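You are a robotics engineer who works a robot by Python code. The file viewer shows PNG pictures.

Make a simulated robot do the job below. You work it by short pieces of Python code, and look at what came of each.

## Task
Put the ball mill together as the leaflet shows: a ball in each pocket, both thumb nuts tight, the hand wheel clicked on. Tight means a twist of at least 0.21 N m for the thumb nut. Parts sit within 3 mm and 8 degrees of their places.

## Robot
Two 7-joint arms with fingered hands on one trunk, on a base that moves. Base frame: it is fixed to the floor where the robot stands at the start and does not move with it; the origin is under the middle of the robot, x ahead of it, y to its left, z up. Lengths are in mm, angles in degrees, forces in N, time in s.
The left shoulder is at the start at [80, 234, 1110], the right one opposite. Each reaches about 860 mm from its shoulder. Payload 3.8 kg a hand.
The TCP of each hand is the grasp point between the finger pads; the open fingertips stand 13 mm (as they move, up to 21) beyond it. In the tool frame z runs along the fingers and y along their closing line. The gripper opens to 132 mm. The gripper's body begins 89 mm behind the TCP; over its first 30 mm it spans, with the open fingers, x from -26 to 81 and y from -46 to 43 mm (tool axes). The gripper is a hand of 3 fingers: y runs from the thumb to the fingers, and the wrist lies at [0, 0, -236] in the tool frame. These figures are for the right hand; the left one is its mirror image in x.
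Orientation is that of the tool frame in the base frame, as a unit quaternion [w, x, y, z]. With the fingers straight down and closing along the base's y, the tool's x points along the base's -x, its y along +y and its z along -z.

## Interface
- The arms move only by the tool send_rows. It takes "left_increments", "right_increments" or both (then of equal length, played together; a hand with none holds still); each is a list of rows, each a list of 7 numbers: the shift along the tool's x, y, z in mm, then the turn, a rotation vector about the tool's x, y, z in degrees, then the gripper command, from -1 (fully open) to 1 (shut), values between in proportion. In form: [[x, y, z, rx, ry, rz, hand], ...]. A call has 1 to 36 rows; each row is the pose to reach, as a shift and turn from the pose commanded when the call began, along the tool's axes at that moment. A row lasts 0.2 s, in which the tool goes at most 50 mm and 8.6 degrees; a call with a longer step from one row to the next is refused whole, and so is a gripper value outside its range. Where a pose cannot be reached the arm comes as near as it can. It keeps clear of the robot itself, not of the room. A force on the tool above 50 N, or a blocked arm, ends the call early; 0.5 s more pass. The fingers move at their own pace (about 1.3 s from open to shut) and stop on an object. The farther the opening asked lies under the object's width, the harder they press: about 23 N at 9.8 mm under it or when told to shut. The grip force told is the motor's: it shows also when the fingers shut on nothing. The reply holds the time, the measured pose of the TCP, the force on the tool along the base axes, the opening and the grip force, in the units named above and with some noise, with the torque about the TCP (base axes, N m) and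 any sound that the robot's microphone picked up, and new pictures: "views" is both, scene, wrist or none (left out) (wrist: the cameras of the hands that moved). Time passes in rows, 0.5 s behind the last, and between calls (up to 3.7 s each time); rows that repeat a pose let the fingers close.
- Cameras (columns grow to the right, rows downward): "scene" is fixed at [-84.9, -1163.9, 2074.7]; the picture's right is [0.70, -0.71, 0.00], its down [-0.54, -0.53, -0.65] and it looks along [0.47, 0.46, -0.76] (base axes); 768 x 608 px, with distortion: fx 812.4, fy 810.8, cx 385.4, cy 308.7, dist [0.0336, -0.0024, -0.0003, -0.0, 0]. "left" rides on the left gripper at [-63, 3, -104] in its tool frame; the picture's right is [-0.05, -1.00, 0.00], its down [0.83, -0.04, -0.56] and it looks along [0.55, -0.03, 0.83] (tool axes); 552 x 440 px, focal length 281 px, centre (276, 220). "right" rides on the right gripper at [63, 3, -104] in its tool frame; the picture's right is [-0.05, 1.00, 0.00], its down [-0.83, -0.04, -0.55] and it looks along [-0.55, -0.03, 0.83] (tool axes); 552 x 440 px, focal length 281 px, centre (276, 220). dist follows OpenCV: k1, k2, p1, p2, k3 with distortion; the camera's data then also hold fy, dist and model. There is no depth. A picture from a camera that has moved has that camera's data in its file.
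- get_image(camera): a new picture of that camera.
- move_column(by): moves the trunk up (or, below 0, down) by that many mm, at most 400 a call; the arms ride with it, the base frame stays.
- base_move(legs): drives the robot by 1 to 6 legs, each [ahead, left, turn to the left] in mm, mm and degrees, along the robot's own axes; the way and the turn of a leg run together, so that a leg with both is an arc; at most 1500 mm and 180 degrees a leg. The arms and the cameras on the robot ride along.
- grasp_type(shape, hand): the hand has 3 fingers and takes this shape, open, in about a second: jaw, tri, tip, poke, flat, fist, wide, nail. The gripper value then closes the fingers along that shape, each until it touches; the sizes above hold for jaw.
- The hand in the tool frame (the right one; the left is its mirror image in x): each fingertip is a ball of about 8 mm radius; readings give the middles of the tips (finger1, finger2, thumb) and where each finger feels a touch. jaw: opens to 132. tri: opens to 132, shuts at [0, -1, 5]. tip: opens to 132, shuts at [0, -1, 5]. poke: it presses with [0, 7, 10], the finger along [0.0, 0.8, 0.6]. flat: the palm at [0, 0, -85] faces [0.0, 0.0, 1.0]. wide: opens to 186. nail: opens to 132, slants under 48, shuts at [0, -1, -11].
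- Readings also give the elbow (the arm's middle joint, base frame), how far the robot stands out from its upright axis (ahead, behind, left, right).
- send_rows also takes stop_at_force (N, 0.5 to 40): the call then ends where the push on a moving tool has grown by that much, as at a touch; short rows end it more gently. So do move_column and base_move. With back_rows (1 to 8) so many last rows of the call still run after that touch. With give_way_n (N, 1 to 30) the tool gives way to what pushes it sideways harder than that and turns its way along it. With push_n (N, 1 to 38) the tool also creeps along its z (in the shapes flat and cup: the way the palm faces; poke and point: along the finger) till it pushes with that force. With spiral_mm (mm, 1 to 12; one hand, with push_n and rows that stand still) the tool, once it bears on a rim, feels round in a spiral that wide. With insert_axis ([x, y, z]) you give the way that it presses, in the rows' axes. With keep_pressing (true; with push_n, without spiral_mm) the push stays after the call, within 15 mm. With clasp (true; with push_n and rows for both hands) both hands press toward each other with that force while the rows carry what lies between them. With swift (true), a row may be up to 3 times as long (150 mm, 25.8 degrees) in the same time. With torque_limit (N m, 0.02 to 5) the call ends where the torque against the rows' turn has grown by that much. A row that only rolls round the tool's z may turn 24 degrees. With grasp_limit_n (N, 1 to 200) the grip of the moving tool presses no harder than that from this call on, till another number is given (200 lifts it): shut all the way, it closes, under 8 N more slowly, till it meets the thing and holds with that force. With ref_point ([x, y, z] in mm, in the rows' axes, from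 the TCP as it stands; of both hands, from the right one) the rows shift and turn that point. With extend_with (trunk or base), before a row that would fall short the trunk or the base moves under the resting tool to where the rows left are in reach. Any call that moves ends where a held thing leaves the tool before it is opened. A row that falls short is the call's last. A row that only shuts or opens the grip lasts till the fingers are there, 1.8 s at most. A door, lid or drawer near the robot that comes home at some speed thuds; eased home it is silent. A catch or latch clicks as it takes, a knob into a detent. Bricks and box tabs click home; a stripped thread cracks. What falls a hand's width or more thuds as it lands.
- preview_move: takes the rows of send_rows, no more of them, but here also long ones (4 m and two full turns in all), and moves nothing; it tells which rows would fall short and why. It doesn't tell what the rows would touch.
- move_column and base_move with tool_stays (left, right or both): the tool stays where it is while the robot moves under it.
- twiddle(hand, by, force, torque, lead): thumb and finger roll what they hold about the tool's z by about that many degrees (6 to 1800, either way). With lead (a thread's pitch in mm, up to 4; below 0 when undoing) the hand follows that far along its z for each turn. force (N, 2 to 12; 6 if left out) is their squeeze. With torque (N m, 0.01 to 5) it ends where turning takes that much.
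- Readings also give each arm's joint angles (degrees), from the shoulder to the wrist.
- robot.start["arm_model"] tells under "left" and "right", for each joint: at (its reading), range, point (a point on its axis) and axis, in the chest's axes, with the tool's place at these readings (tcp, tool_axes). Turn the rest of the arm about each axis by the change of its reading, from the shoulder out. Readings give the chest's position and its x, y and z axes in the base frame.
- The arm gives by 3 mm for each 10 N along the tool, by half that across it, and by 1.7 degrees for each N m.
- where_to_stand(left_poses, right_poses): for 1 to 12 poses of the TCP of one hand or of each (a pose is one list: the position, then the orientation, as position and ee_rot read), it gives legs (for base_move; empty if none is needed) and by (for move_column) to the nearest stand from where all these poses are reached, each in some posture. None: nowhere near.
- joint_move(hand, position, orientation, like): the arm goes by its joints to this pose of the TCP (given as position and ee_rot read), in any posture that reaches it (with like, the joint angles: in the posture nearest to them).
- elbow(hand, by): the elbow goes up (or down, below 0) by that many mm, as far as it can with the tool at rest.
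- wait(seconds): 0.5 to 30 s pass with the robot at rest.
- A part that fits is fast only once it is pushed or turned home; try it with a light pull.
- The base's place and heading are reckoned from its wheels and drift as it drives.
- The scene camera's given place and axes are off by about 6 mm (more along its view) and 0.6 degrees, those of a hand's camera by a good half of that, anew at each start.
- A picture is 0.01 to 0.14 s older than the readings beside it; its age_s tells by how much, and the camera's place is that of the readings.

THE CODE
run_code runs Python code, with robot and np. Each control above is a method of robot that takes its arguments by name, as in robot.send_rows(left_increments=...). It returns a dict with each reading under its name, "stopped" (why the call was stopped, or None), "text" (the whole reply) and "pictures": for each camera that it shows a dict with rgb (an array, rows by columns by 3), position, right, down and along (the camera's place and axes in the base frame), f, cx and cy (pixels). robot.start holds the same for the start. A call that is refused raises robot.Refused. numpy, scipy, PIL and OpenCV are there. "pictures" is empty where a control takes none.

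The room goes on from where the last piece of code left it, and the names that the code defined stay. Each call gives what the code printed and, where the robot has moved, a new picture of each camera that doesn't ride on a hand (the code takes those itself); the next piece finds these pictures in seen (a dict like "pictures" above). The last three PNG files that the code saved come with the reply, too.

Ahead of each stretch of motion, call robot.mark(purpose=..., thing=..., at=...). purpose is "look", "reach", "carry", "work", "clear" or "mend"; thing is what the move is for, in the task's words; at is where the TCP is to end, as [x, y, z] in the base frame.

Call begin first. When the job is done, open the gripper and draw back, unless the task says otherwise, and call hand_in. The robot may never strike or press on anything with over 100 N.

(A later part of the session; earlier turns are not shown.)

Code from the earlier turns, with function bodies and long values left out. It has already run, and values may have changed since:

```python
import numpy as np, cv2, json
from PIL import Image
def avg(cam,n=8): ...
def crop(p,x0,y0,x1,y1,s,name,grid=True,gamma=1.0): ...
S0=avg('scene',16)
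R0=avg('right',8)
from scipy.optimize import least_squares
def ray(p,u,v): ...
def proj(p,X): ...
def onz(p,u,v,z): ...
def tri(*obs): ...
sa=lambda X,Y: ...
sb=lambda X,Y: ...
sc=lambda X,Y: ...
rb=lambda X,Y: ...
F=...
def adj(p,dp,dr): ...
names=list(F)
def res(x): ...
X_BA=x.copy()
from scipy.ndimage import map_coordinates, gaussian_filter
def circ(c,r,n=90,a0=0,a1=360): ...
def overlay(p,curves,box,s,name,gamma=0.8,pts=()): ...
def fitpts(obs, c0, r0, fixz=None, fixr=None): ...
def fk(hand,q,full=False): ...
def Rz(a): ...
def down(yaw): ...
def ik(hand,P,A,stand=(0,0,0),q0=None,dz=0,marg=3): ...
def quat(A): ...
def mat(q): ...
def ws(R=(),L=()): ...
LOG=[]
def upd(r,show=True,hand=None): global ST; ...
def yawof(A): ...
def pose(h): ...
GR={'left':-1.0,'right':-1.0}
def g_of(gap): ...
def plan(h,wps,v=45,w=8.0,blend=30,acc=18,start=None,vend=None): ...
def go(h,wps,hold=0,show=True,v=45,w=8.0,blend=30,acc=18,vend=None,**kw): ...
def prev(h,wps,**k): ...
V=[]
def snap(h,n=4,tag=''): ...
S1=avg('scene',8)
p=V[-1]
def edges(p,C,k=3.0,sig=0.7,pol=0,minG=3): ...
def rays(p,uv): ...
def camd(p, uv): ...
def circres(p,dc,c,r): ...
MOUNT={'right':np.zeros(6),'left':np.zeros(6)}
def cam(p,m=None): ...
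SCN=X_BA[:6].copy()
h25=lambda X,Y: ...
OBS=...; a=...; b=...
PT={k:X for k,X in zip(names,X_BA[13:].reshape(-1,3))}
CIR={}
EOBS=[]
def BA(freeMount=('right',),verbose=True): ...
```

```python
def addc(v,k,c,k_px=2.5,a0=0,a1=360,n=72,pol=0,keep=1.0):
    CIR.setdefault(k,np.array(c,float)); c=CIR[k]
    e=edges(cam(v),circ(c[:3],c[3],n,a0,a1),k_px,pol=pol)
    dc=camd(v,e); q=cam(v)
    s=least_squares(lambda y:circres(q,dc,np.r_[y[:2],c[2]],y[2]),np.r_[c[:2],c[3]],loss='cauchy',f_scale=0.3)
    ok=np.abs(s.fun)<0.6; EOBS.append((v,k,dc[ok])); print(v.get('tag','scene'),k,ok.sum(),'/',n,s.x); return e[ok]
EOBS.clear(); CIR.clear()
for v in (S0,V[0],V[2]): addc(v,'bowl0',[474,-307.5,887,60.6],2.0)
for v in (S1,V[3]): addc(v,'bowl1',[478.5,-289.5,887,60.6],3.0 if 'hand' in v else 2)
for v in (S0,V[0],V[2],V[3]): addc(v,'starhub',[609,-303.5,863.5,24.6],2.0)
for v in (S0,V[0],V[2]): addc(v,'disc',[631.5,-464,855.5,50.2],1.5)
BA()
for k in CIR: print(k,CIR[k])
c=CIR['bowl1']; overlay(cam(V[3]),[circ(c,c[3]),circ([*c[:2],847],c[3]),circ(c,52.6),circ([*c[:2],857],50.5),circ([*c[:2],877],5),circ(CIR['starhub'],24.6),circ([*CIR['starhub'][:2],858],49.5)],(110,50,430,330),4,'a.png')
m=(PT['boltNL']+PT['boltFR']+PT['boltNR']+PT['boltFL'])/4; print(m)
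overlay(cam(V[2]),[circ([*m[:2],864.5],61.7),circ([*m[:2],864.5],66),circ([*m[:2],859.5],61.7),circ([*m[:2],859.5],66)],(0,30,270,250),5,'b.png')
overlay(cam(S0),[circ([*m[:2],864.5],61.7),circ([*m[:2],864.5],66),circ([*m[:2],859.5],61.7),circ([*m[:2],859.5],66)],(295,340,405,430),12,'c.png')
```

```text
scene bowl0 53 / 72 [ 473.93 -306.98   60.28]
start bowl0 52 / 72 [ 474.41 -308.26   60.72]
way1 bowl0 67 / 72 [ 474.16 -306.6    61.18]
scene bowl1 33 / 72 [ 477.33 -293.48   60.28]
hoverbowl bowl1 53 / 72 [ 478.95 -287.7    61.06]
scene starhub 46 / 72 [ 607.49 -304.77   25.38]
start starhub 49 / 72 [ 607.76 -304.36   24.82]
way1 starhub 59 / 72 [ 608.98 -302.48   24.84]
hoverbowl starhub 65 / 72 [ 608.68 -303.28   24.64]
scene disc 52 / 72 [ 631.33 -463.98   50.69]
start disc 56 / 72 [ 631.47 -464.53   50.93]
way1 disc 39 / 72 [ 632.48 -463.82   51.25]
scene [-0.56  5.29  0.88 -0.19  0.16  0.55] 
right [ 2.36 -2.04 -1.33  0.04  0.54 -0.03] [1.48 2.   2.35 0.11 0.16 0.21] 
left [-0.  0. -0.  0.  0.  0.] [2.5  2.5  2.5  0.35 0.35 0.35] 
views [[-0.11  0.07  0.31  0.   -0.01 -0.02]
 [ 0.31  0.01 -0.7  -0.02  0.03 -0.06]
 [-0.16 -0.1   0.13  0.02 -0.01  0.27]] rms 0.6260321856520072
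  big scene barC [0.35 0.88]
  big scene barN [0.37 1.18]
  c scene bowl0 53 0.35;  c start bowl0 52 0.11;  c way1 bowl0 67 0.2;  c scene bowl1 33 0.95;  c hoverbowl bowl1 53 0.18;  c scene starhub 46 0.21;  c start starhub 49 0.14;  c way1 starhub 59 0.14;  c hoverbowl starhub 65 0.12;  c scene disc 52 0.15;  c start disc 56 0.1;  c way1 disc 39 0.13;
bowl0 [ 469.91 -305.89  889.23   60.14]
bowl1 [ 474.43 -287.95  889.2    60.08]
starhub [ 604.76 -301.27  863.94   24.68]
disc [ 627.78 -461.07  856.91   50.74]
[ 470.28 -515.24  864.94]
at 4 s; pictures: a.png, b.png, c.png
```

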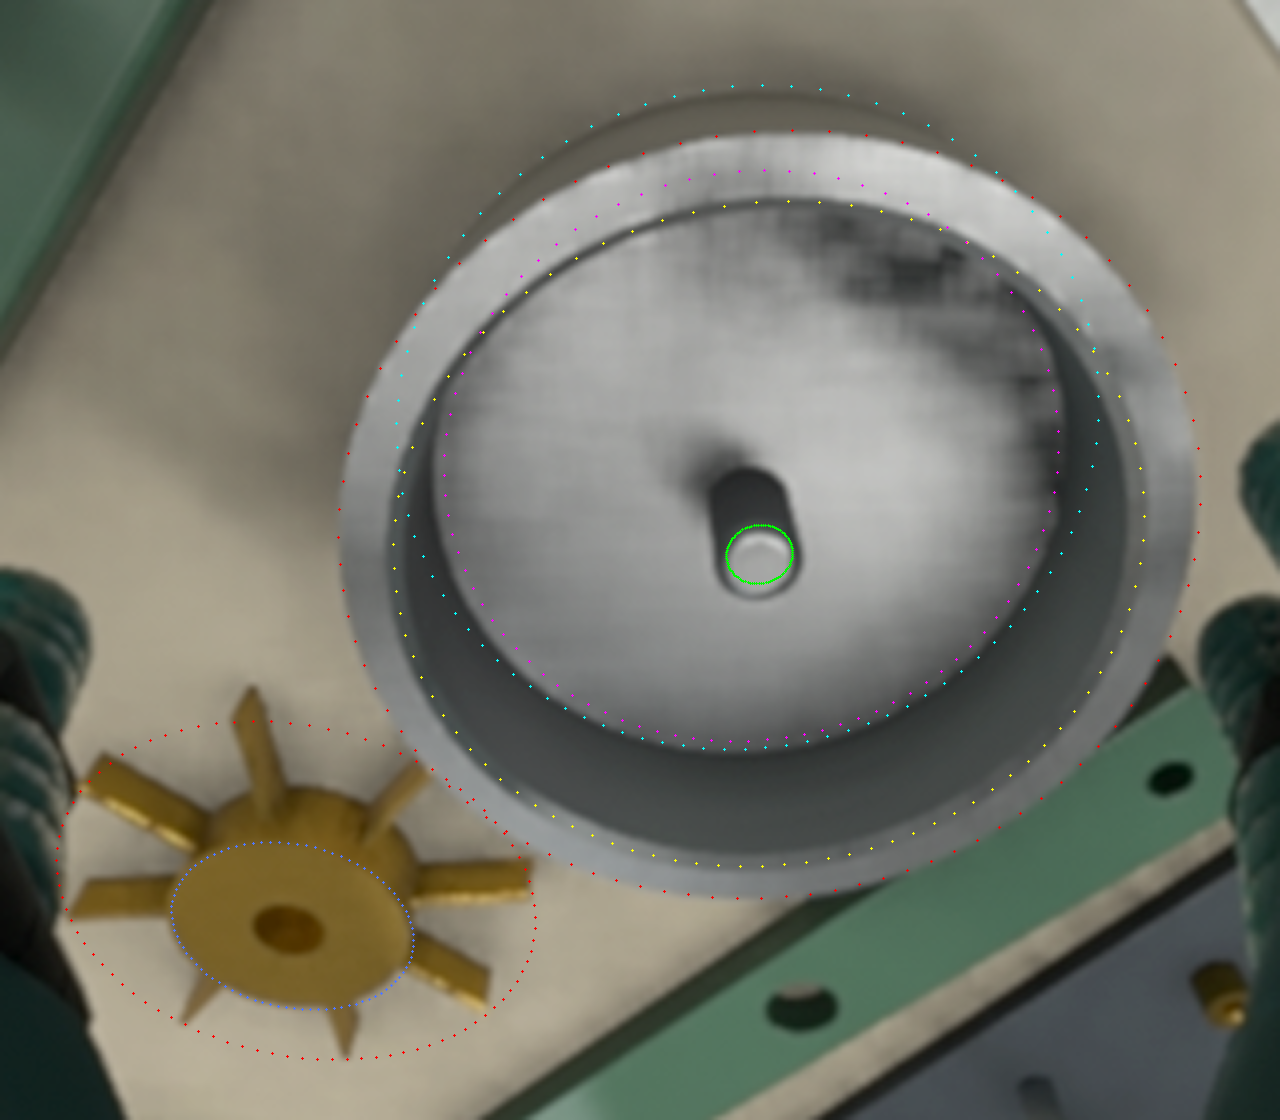

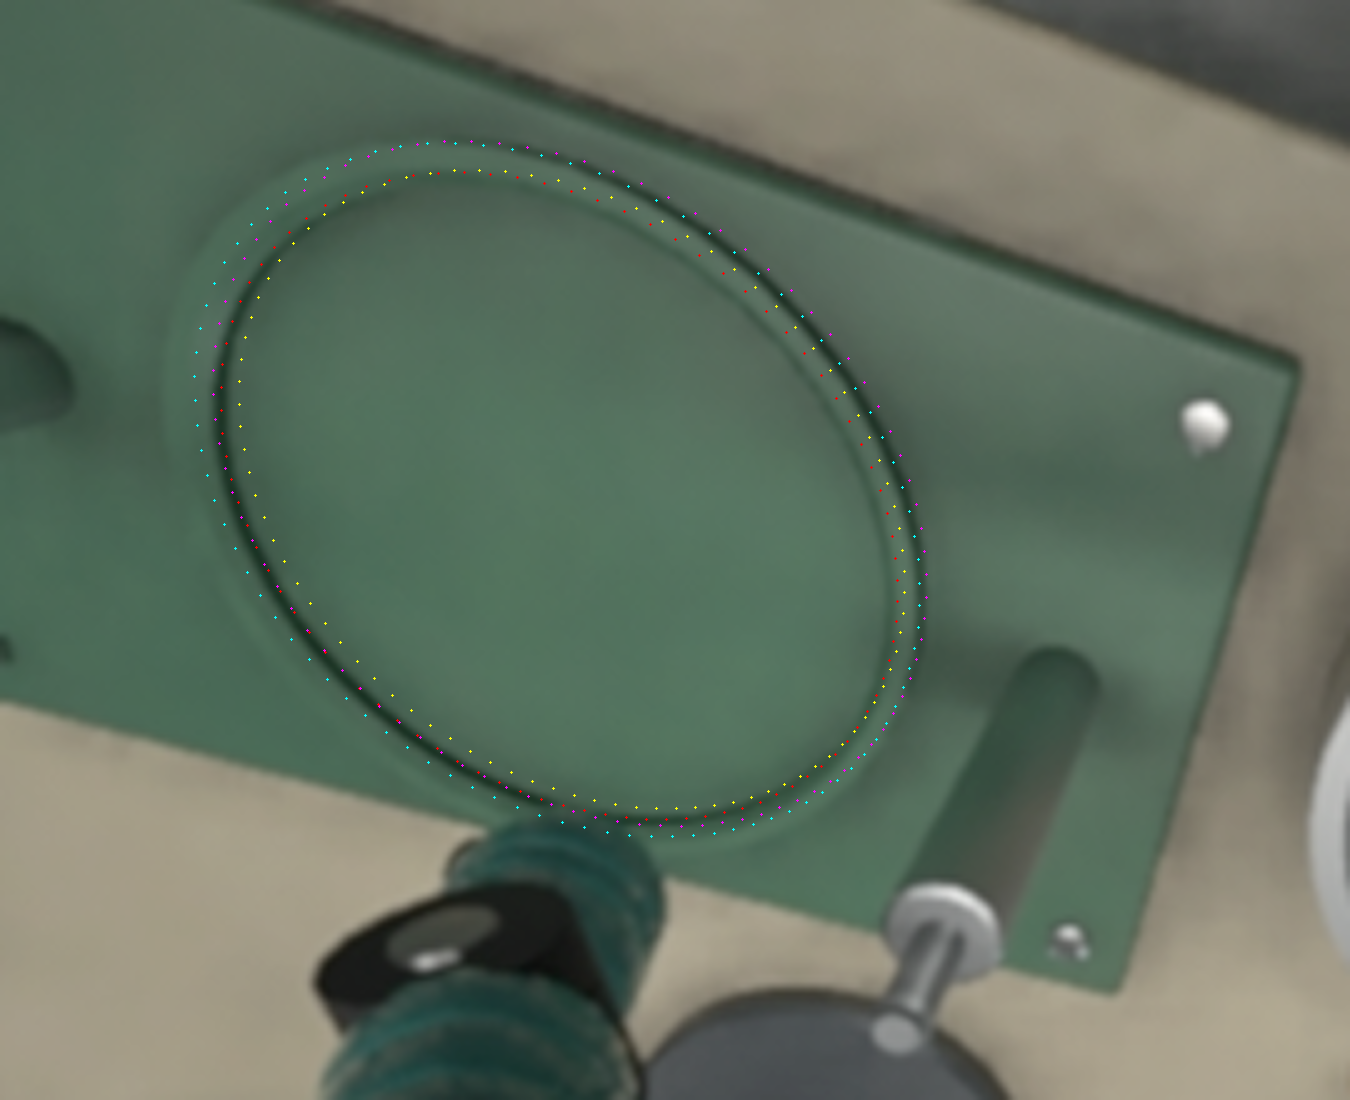

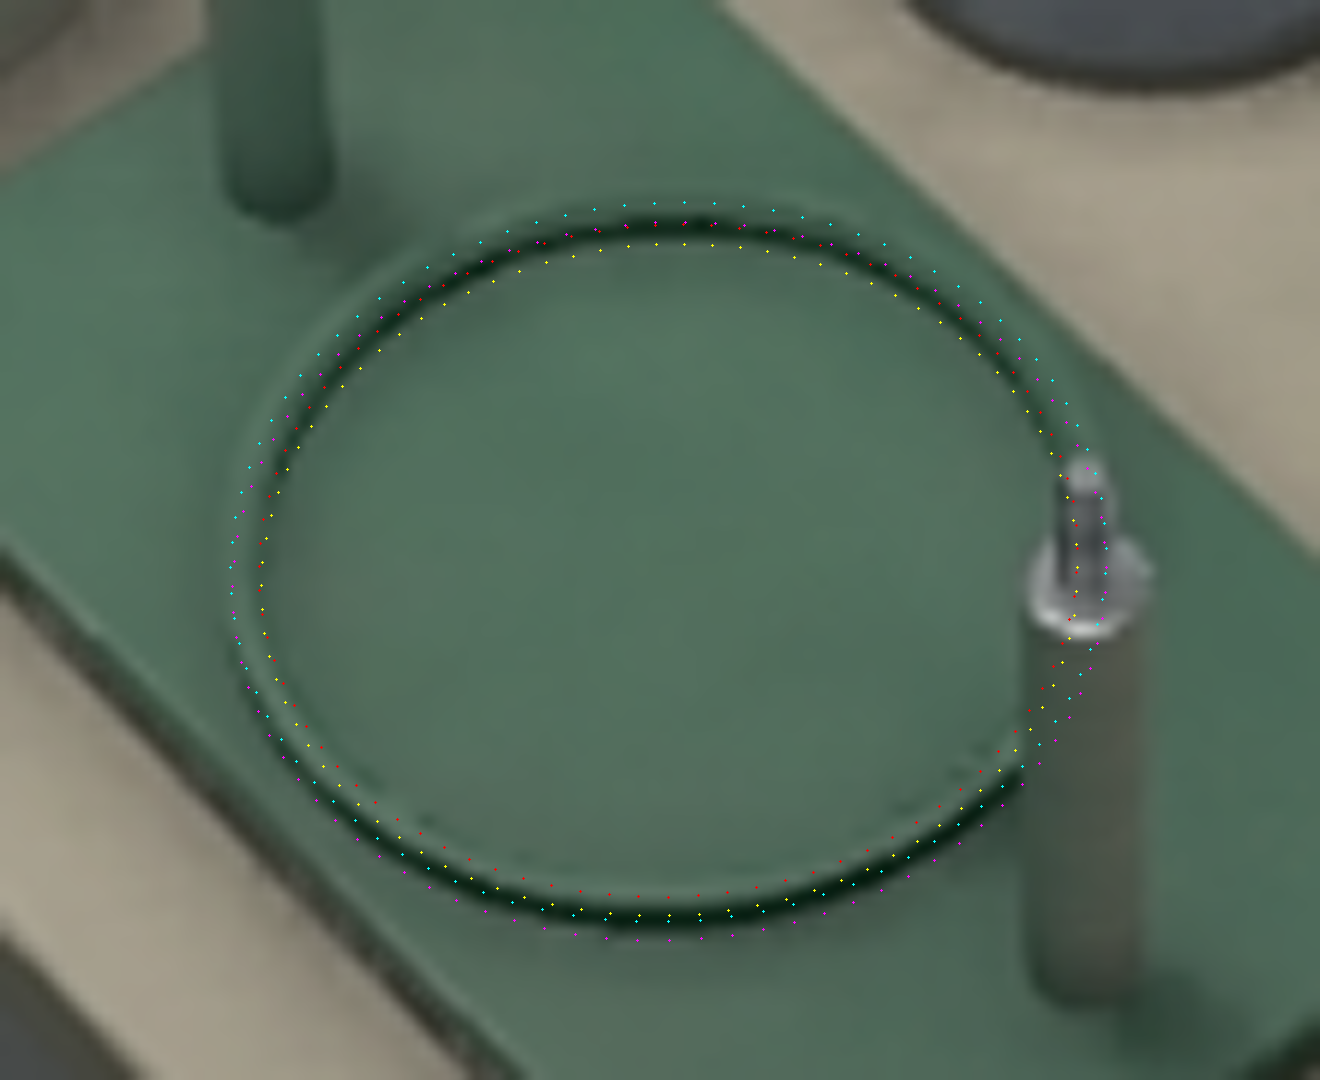

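```python
S2=avg('scene',8); p=snap('right',4,'hover2')
print(np.abs(S2['rgb'][280:360,235:315].astype(int)-S1['rgb'][280:360,235:315]).max(), np.abs(p['rgb'].astype(int)-V[3]['rgb']).max(), p['position'],V[3]['position'])
c=CIR['bowl1']
overlay(cam(S2),[circ(c,c[3]),circ([*c[:2],849],c[3]),circ(c,51),circ([*c[:2],879],5)],(225,275,325,365),12,'a.png')
c=CIR['bowl0']
overlay(cam(S0),[circ(c,c[3]),circ([*c[:2],849],c[3]),circ(c,51),circ([*c[:2],879],5)],(225,275,325,365),12,'b.png')
crop(p,0,0,552,440,2.5,'c.png')
```

```text
2 10 [ 425.2 -349.8 1028.7] [ 425.2 -349.8 1028.7]
at 4 s; pictures: a.png, b.png, c.png
```

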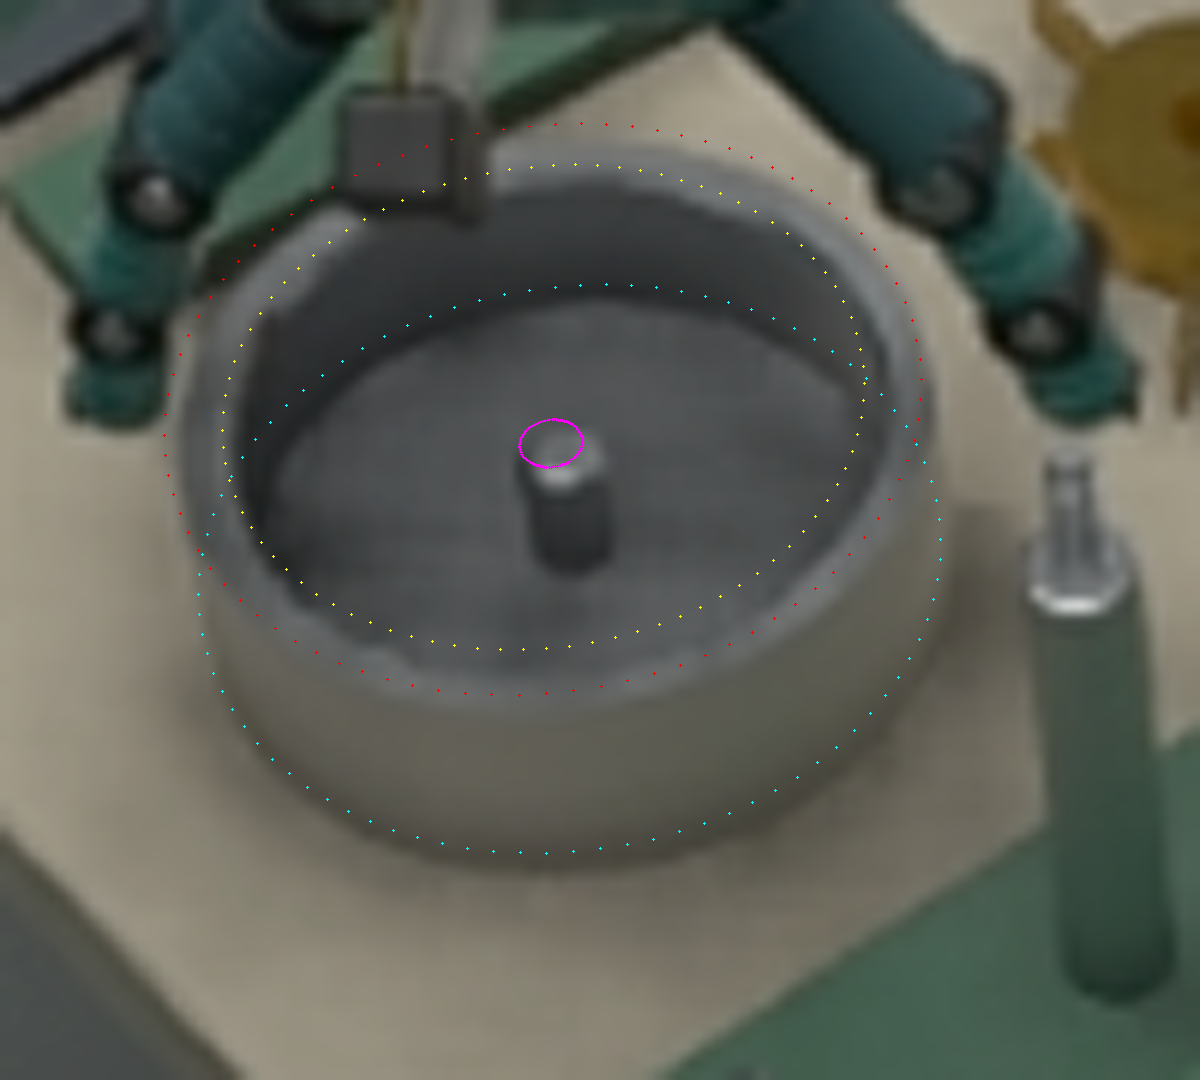

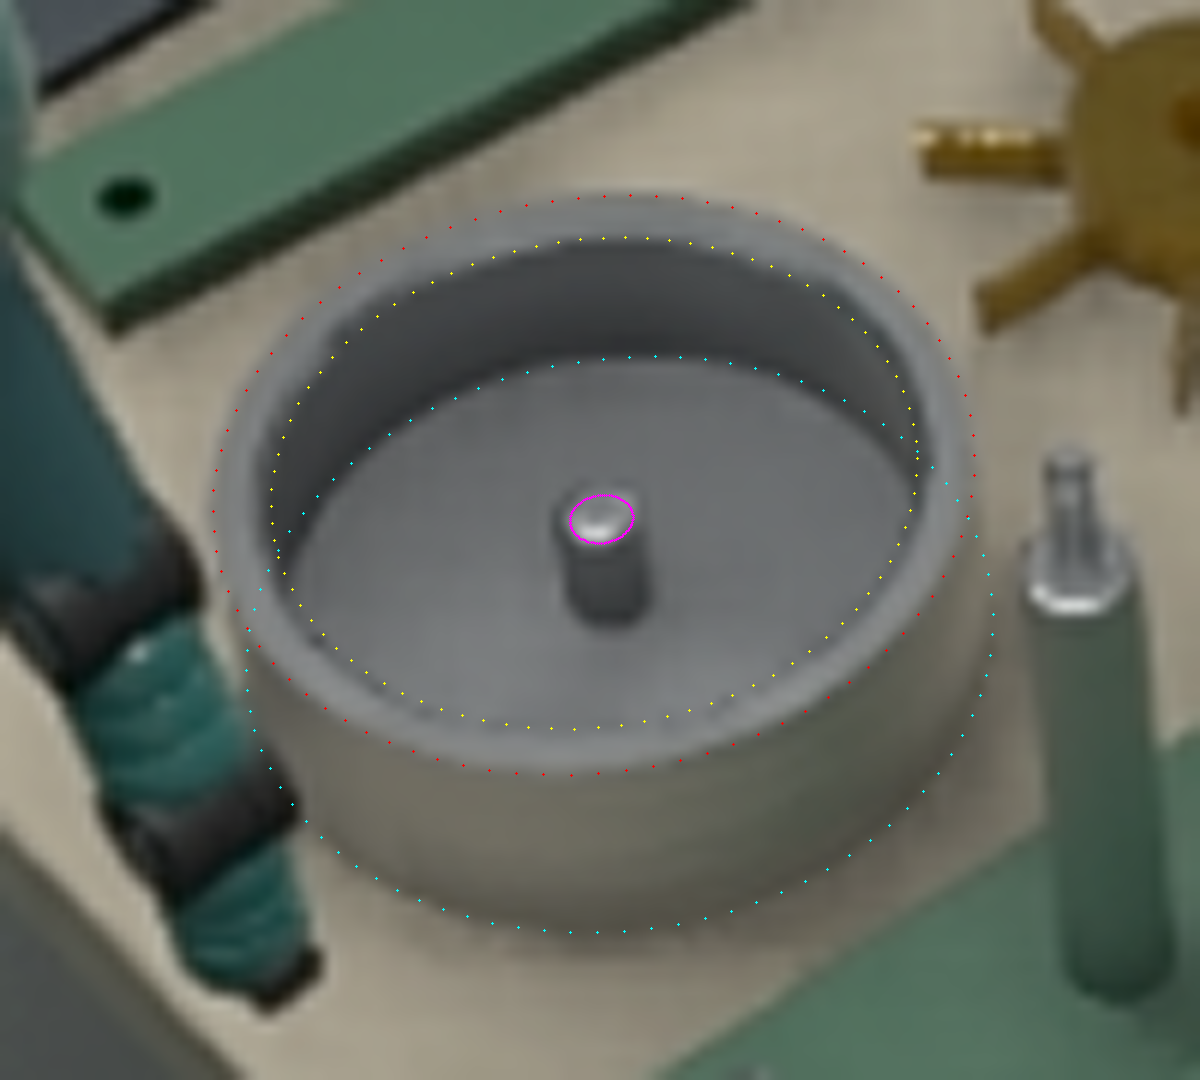

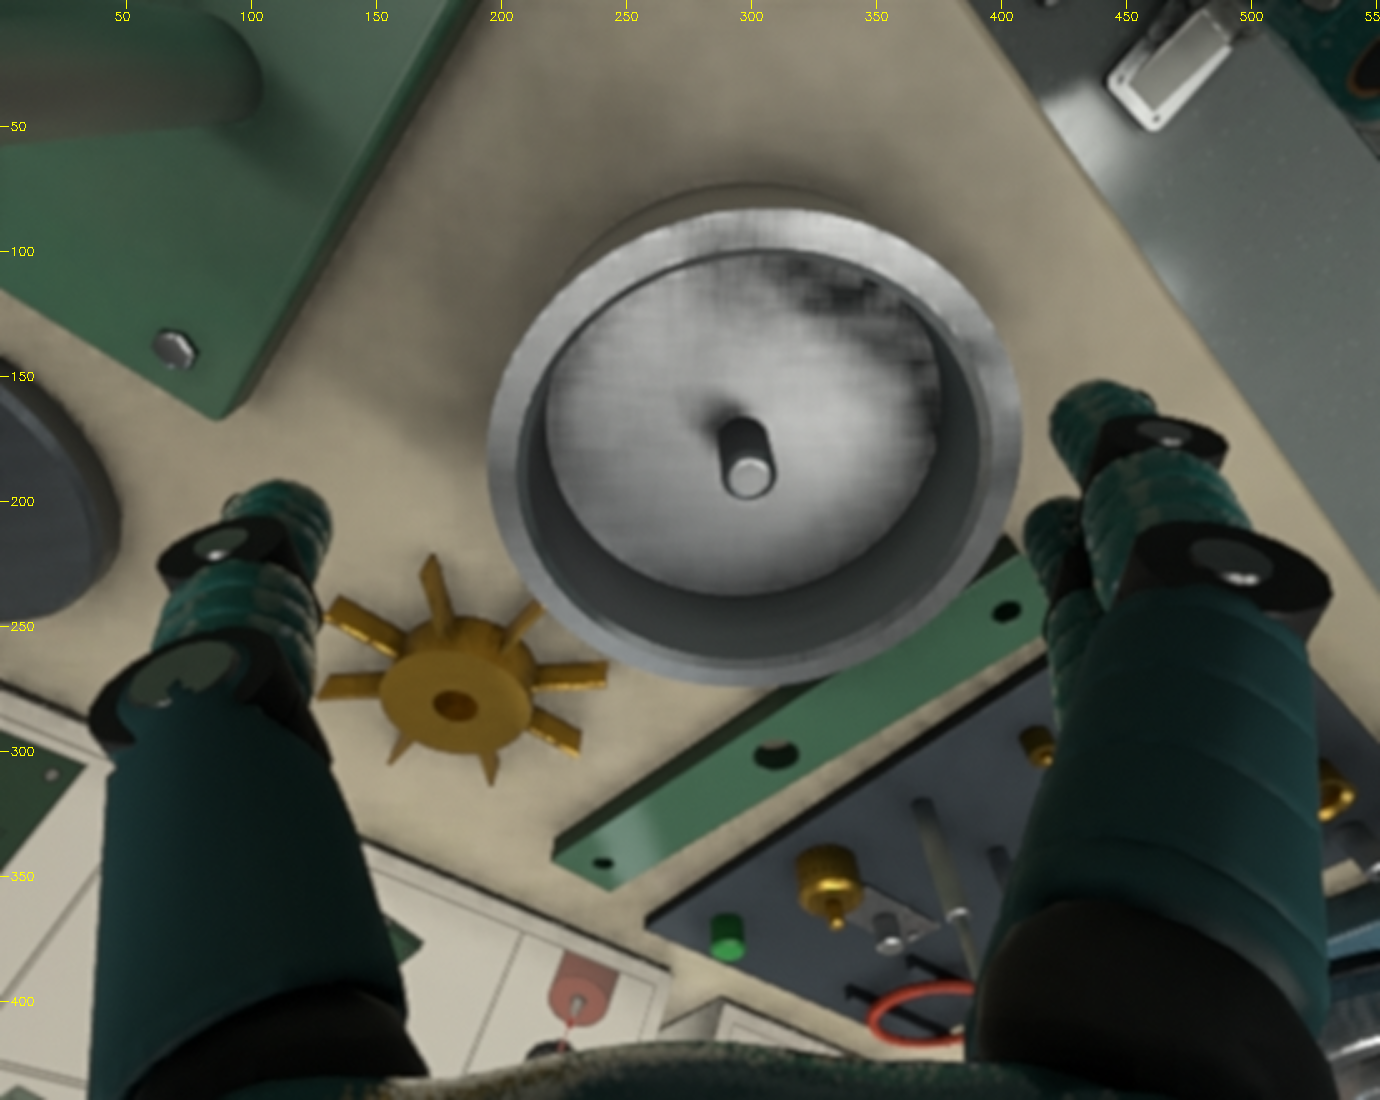

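```python
print(S2['age_s'],V[3]['age_s'],V[-1]['age_s'])
upd(robot.wait(seconds=0.5),hand='right')
S3=avg('scene',8); p=snap('right',4,'hover3'); print(S3['age_s'],p['age_s'])
c=CIR['bowl1']
overlay(cam(S3),[circ(c,c[3]),circ([*c[:2],849],c[3]),circ(c,51),circ([*c[:2],879],5)],(225,275,325,365),8,'a.png')
overlay(cam(p),[circ(c,c[3]),circ([*c[:2],849],c[3]),circ(c,51),circ([*c[:2],879],5)],(0,0,552,440),2,'b.png')
```

```text
0.127 0.104 0.104
right t 4.4 P [475.3, -309.8, 924.6] yaw 41.0 tilt [0.28 0.23] F [0.2, -0.1, 1.0] T [0.0, 0.02, -0.02] gap 131.9 grip 0.1 tips [[12.4, 74.7, 5.1], [-11.4, 73.6, 4.9], [-0.2, -74.7, 3.8]] q [-24.2, 139.7, 39.9, 101.4, -57.0, 65.1, 82.8]
  stopped: None {'left_mean force': [0.42, -0.15, 0.33], 'right_mean force': [0.15, -0.24, -0.02]}
0.105 0.115
at 4 s; pictures: scene, a.png, b.png
```

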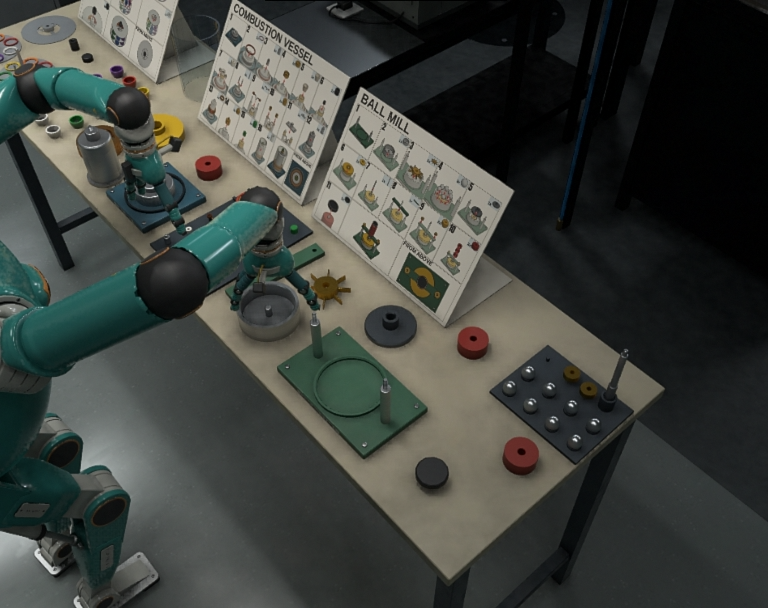

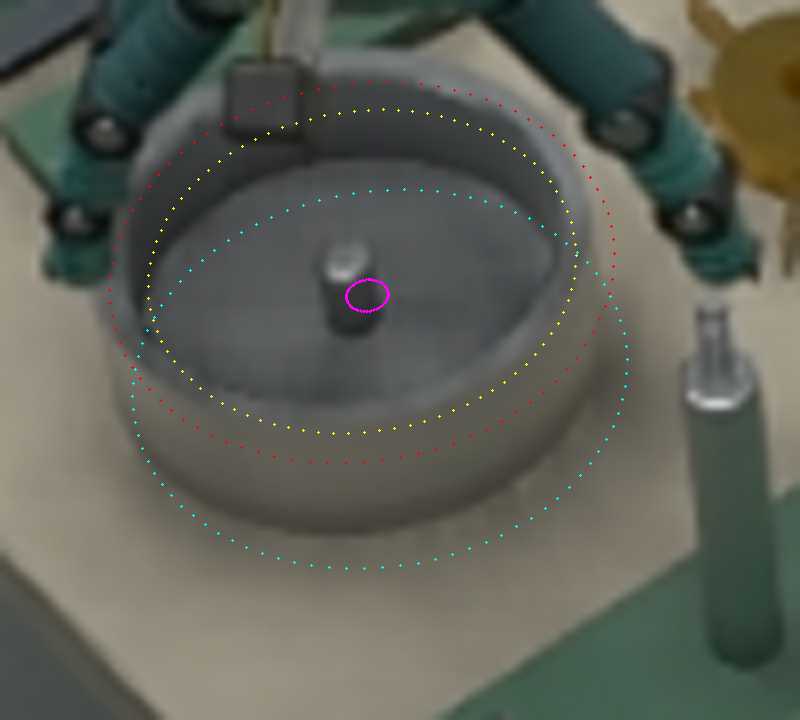

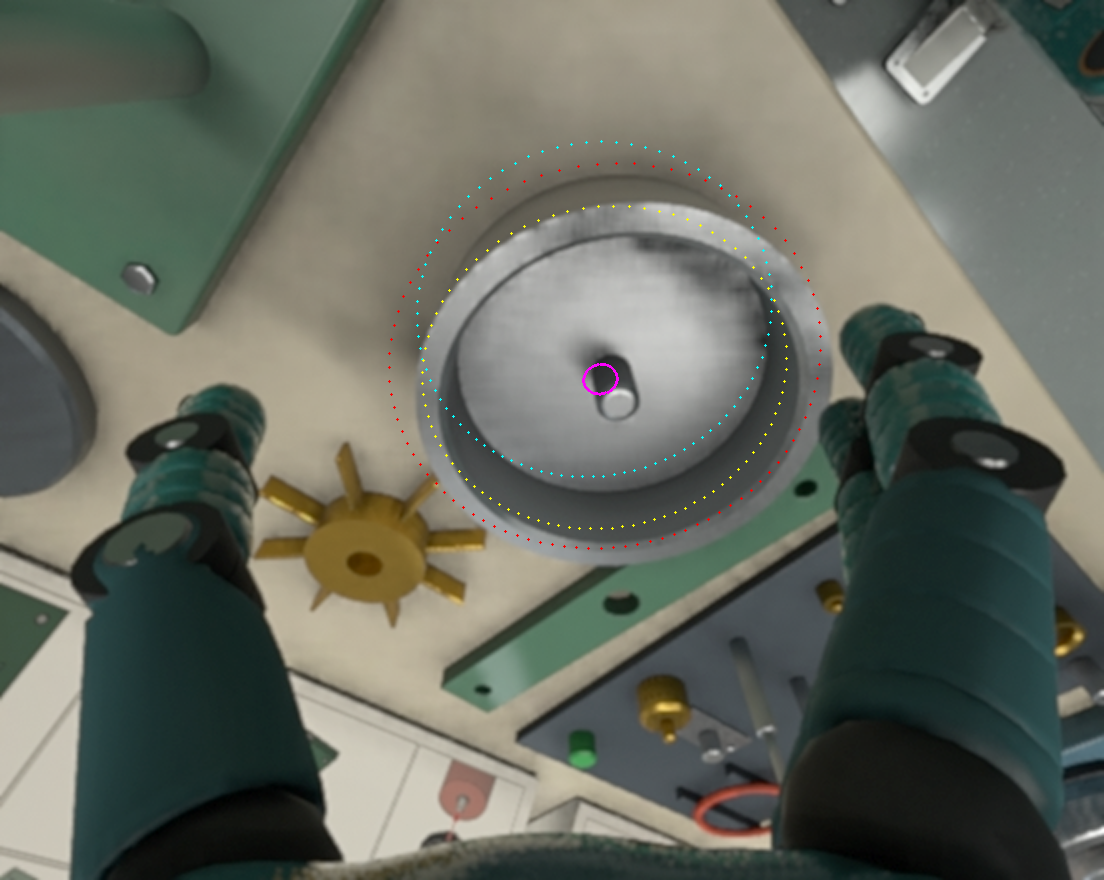

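```python
upd(robot.wait(seconds=0.5),hand='right')
S4=avg('scene',8); p4=snap('right',4,'hover4')
print('change', np.abs(S4['rgb'][280:340,245:295].astype(int)-S3['rgb'][280:340,245:295]).mean(), np.abs(p4['rgb'][120:260,220:400].astype(int)-V[-2]['rgb'][120:260,220:400]).mean())
EOBS[:]=[e for e in EOBS if e[1]!='bowl1']; CIR.pop('bowl1')
BA(verbose=False)
b=onz(cam(p4),618/2,402/2,879); print(b)
addc(p4,'bowl1',[b[0],b[1],CIR['bowl0'][2],60.4],3.0); addc(S4,'bowl1',None,1.5)
addc(p4,'starhub',None,2.0)
BA()
for k in CIR: print(k,CIR[k])
m=(PT['boltNL']+PT['boltFR']+PT['boltNR']+PT['boltFL'])/4; print(m,PT['plateNL'],PT['postL'],PT['barC'])
c=CIR['bowl1']
overlay(cam(S4),[circ(c,c[3]),circ([*c[:2],849],c[3]),circ(c,51),circ([*c[:2],879],5)],(225,275,325,365),8,'a.png')
overlay(cam(p4),[circ(c,c[3]),circ([*c[:2],849],c[3]),circ(c,51),circ([*c[:2],879],5)],(0,0,552,440),2.5,'b.png',pts=[p4['tcp']+p4['A']@t for t in p4['tips']])
```

```text
right t 4.9 P [475.3, -309.8, 924.5] yaw 41.0 tilt [0.28 0.23] F [-1.1, -0.8, -0.3] T [0.0, 0.0, 0.01] gap 131.9 grip 0.1 tips [[12.4, 74.7, 5.1], [-11.4, 73.6, 4.9], [-0.2, -74.7, 3.8]] q [-24.2, 139.7, 39.9, 101.4, -57.0, 65.1, 82.8]
  stopped: None {'left_mean force': [0.01, 0.39, -0.04], 'right_mean force': [-0.21, -0.1, -0.12]}
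change 0.40855555555555556 1.186494708994709
[ 480.17 -278.2   879.  ]
hover4 bowl1 65 / 72 [ 479.95 -278.58   59.63]
scene bowl1 41 / 72 [ 479.89 -278.09   60.36]
hover4 starhub 67 / 72 [ 608.46 -302.03   24.63]
scene [-1.73  1.29 -3.02 -0.11 -0.09  0.6 ] 
right [ 0.27  0.61 -0.29  0.05  0.63  0.08] [1.26 1.75 2.14 0.11 0.15 0.21] 
left [-0. -0. -0. -0. -0. -0.] [2.5  2.5  2.5  0.35 0.35 0.35] 
views [[-0.09  0.17  0.28  0.01 -0.02  0.03]
 [ 0.24 -0.29 -0.63 -0.04  0.01 -0.02]
 [-0.04  0.1  -0.05  0.01  0.01  0.  ]
 [-0.08 -0.01  0.2   0.    0.01 -0.  ]] rms 0.3527866048271362
  c scene bowl0 53 0.07;  c start bowl0 52 0.12;  c way1 bowl0 67 0.14;  c scene starhub 46 0.15;  c start starhub 49 0.14;  c way1 starhub 59 0.13;  c hoverbowl starhub 65 0.11;  c scene disc 52 0.13;  c start disc 56 0.1;  c way1 disc 39 0.14;  c hover4 bowl1 65 0.17;  c scene bowl1 41 0.1;  c hover4 starhub 67 0.11;
bowl0 [ 473.2  -307.    889.48   60.36]
starhub [ 609.31 -301.65  863.11   24.76]
disc [ 631.81 -462.33  856.36   50.89]
bowl1 [ 480.63 -277.56  889.48   60.35]
[ 474.11 -516.65  863.61] [ 408.91 -387.79  860.01] [ 480.67 -421.61  982.65] [ 566.99 -194.92  857.56]
at 5 s; pictures: scene, a.png, b.png
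```

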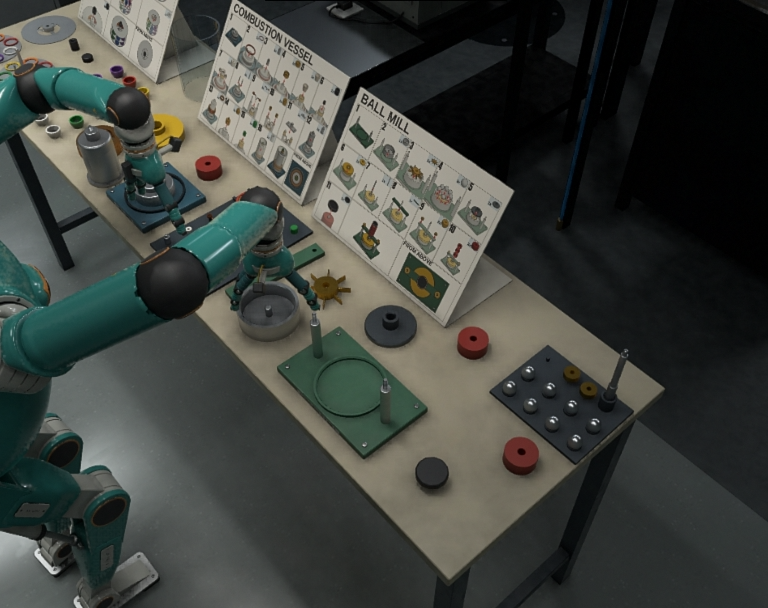

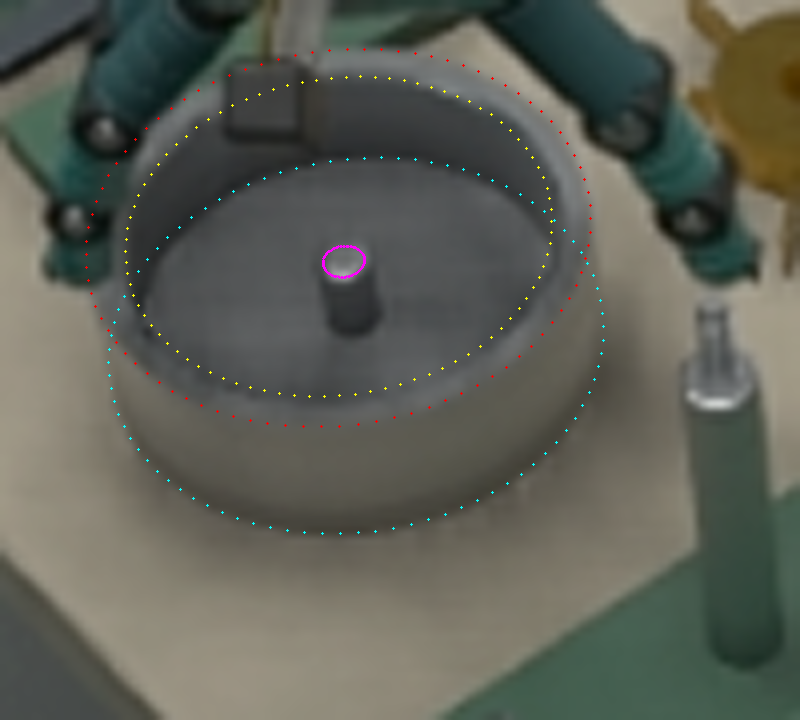

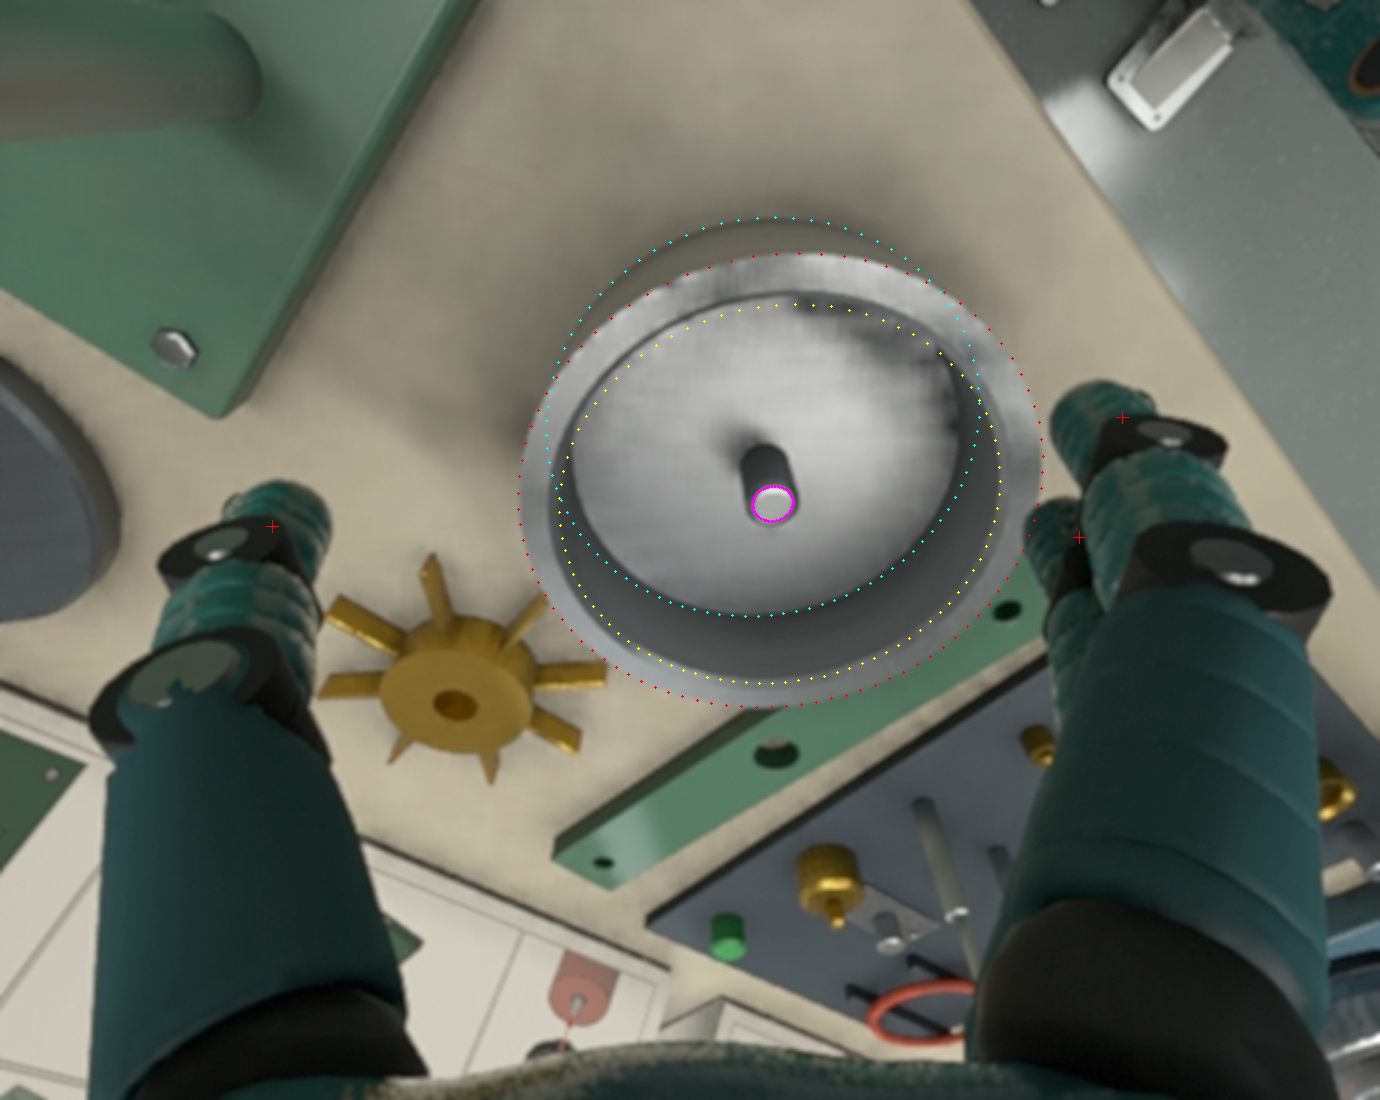

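```python
def go(h,wps,hold=0,show=True,v=45,w=8.0,blend=30,acc=18,vend=None,grip=None,**kw):
    rows=plan(h,wps,v,w,blend,acc,vend=vend); rows+= [rows[-1]]*hold
    if grip is not None: rows.append(rows[-1][:6]+[grip])
    r=robot.send_rows(**{h+'_increments':rows},**kw); GR[h]=rows[-1][6]
    return upd(r,show,h)
c=CIR['bowl1']
robot.mark(purpose='reach',thing='bowl',at=[c[0],c[1],886])
go('right',[([c[0],c[1],915],41),([c[0],c[1],886],41)],blend=12,v=25,hold=1,grip=g_of(105))
p=snap('right',4,'bowlgrip'); 
overlay(cam(p),[circ(c,c[3]),circ([*c[:2],879],5)],(0,0,552,440),2.5,'b.png',pts=[p['tcp']+p['A']@t for t in p['tips']])
```

```text
right t 7.2 P [480.8, -277.6, 887.1] yaw 41.3 tilt [-0.07 -0.15] F [1.4, 0.2, 0.2] T [0.11, 0.08, -0.02] gap 116.8 grip 23.1 tips [[11.9, 65.6, 6.7], [-12.0, 63.9, 5.6], [0.0, -65.6, 5.3]] q [-38.4, 142.3, 52.5, 101.1, -64.0, 63.5, 89.9]
  stopped: None {'left_mean force': [0.12, 0.21, 0.04], 'right_mean force': [0.05, -0.14, 0.28], 'right_touch': [[11.9, 59.2, 6.1], [-11.0, 59.2, 5.7], [0.6, -59.0, 1.4]], "right joints allow a turn about the tool's z of": [80.0, -260.0]}
at 7 s; pictures: scene, b.png
```

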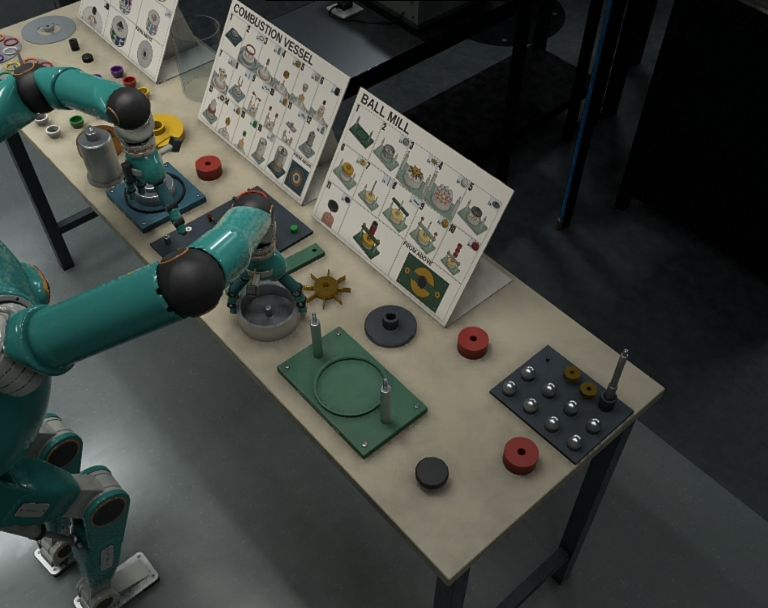

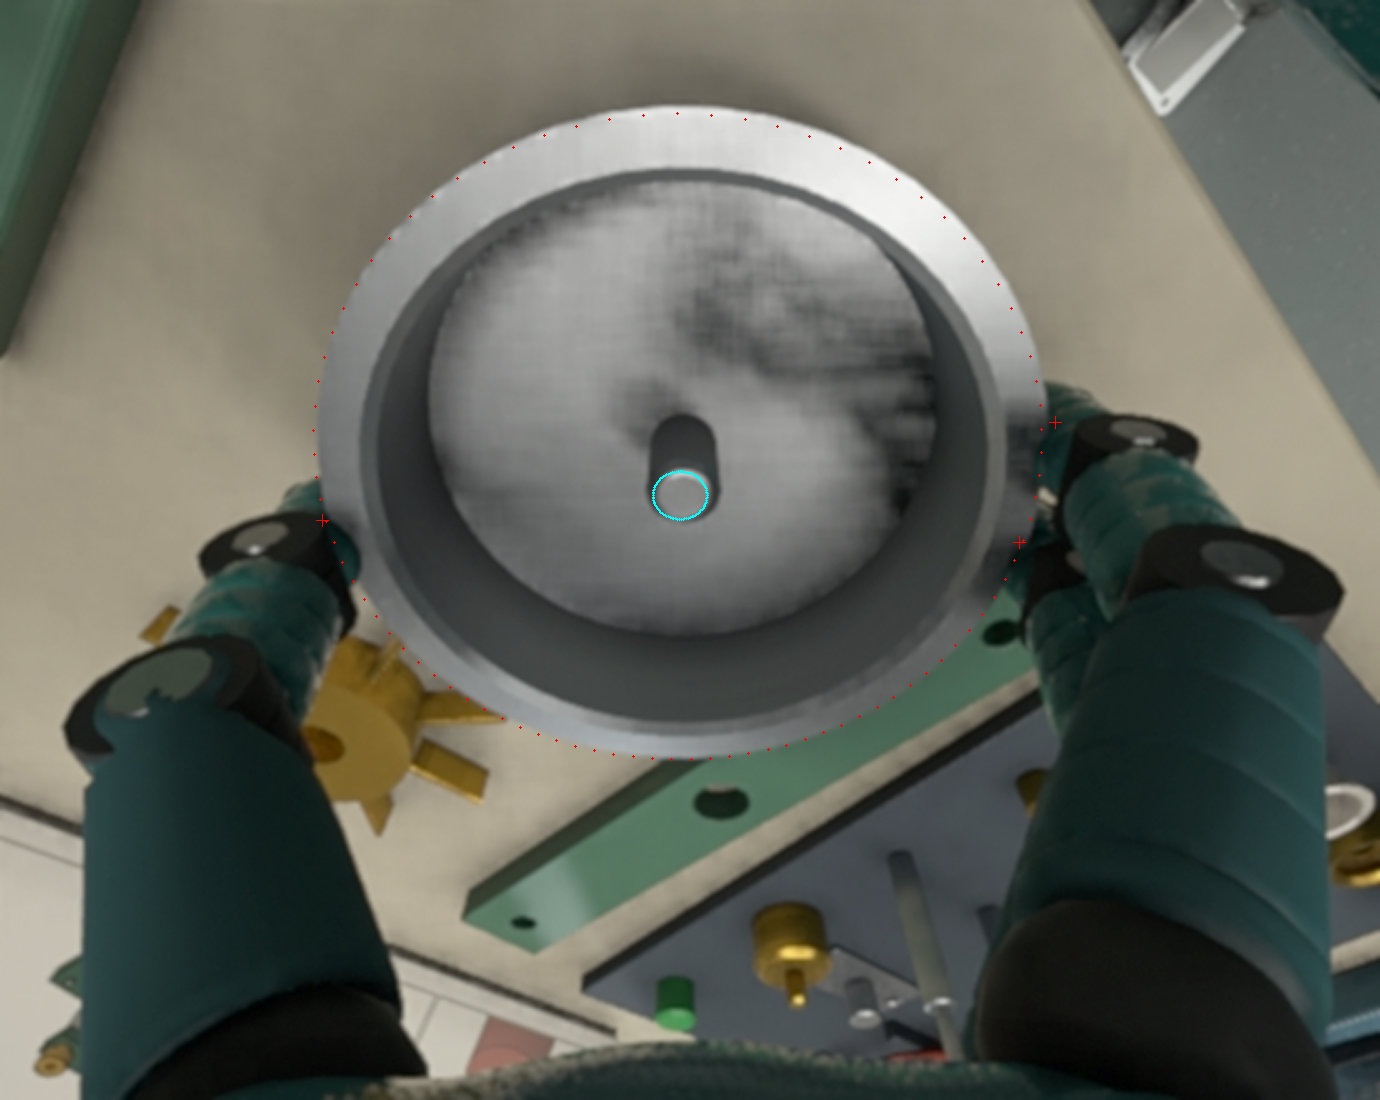

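```python
CTR=((PT['boltNL']+PT['boltFR']+PT['boltNR']+PT['boltFL'])/4)[:2]
P0,_=pose('right')
robot.mark(purpose='carry',thing='bowl',at=[CTR[0],CTR[1],897])
go('right',[([P0[0],P0[1],1045],41),([CTR[0],CTR[1],1045],41),([CTR[0],CTR[1],911],41)],blend=45,v=38,acc=12,vend=7,hold=2)
p=snap('right',4,'bowlhover'); S5=avg('scene',6)
def fitc(v,c,r,k=3.0,n=90,a0=0,a1=360,free='xy',pol=0,it=2):
    q=cam(v); c=np.array(c,float)
    for i in range(it):
        e=edges(q,circ(c,r,n,a0,a1),k if i==0 else min(k,2.0),pol=pol); dc=camd(v,e)
        def un(y): return np.r_[y[:2],y[2] if 'z' in free else c[2]],(y[3] if 'r' in free else r)
        s=least_squares(lambda y:np.r_[circres(q,dc,*un(y)),1e-3*(y[2]-c[2]),1e-3*(y[3]-r)],np.r_[c,r],loss='cauchy',f_scale=0.35)
        c,r=un(s.x)
    return c,round(float(r),2),int((np.abs(s.fun[:-2])<0.6).sum())
P,A=pose('right'); z=P[2]+2.9
c=fitc(p,[P[0],P[1],z],60.35,5,free='xyz');print(c); print(fitc(S5,[P[0],P[1],z],60.35,2),CTR)
c=c[0]
overlay(cam(p),[circ(c,60.35),circ([*CTR,865],61.7),circ([*CTR,865],67)],(0,0,552,440),2.5,'a.png',pts=[PT[k] for k in('boltNL','boltFR','boltNR','boltFL','postL')])
overlay(cam(S5),[circ(c,60.35),circ(c-[0,0,40],60.35),circ([*CTR,865],61.7),circ([*CTR,865],67)],(295,320,405,430),10,'b.png')
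```

```text
right t 11.8 P [471.2, -516.1, 909.7] yaw 40.7 tilt [0.07 0.15] F [-0.5, 0.7, -15.8] T [0.0, -0.02, 0.01] gap 115.0 grip 22.9 tips [[11.9, 65.6, 6.7], [-12.0, 63.9, 5.6], [0.0, -65.6, 5.3]] q [-39.8, 122.3, 48.2, 80.6, -64.2, 74.4, 53.9]
  stopped: None {'left_mean force': [-0.27, -0.19, 0.24], 'right_mean force': [-0.26, 0.16, -17.1], 'right_touch': [[10.8, 60.5, 4.0], [-11.0, 59.4, 6.3], [1.6, -58.9, 0.9]], "right joints allow a turn about the tool's z of": [120.0, -220.0]}
(array([ 471.75, -516.08,  912.25]), 60.35, 38)
(array([ 471.88, -520.47,  912.6 ]), 60.35, 51) [ 474.11 -516.65]
at 12 s; pictures: scene, a.png, b.png
```

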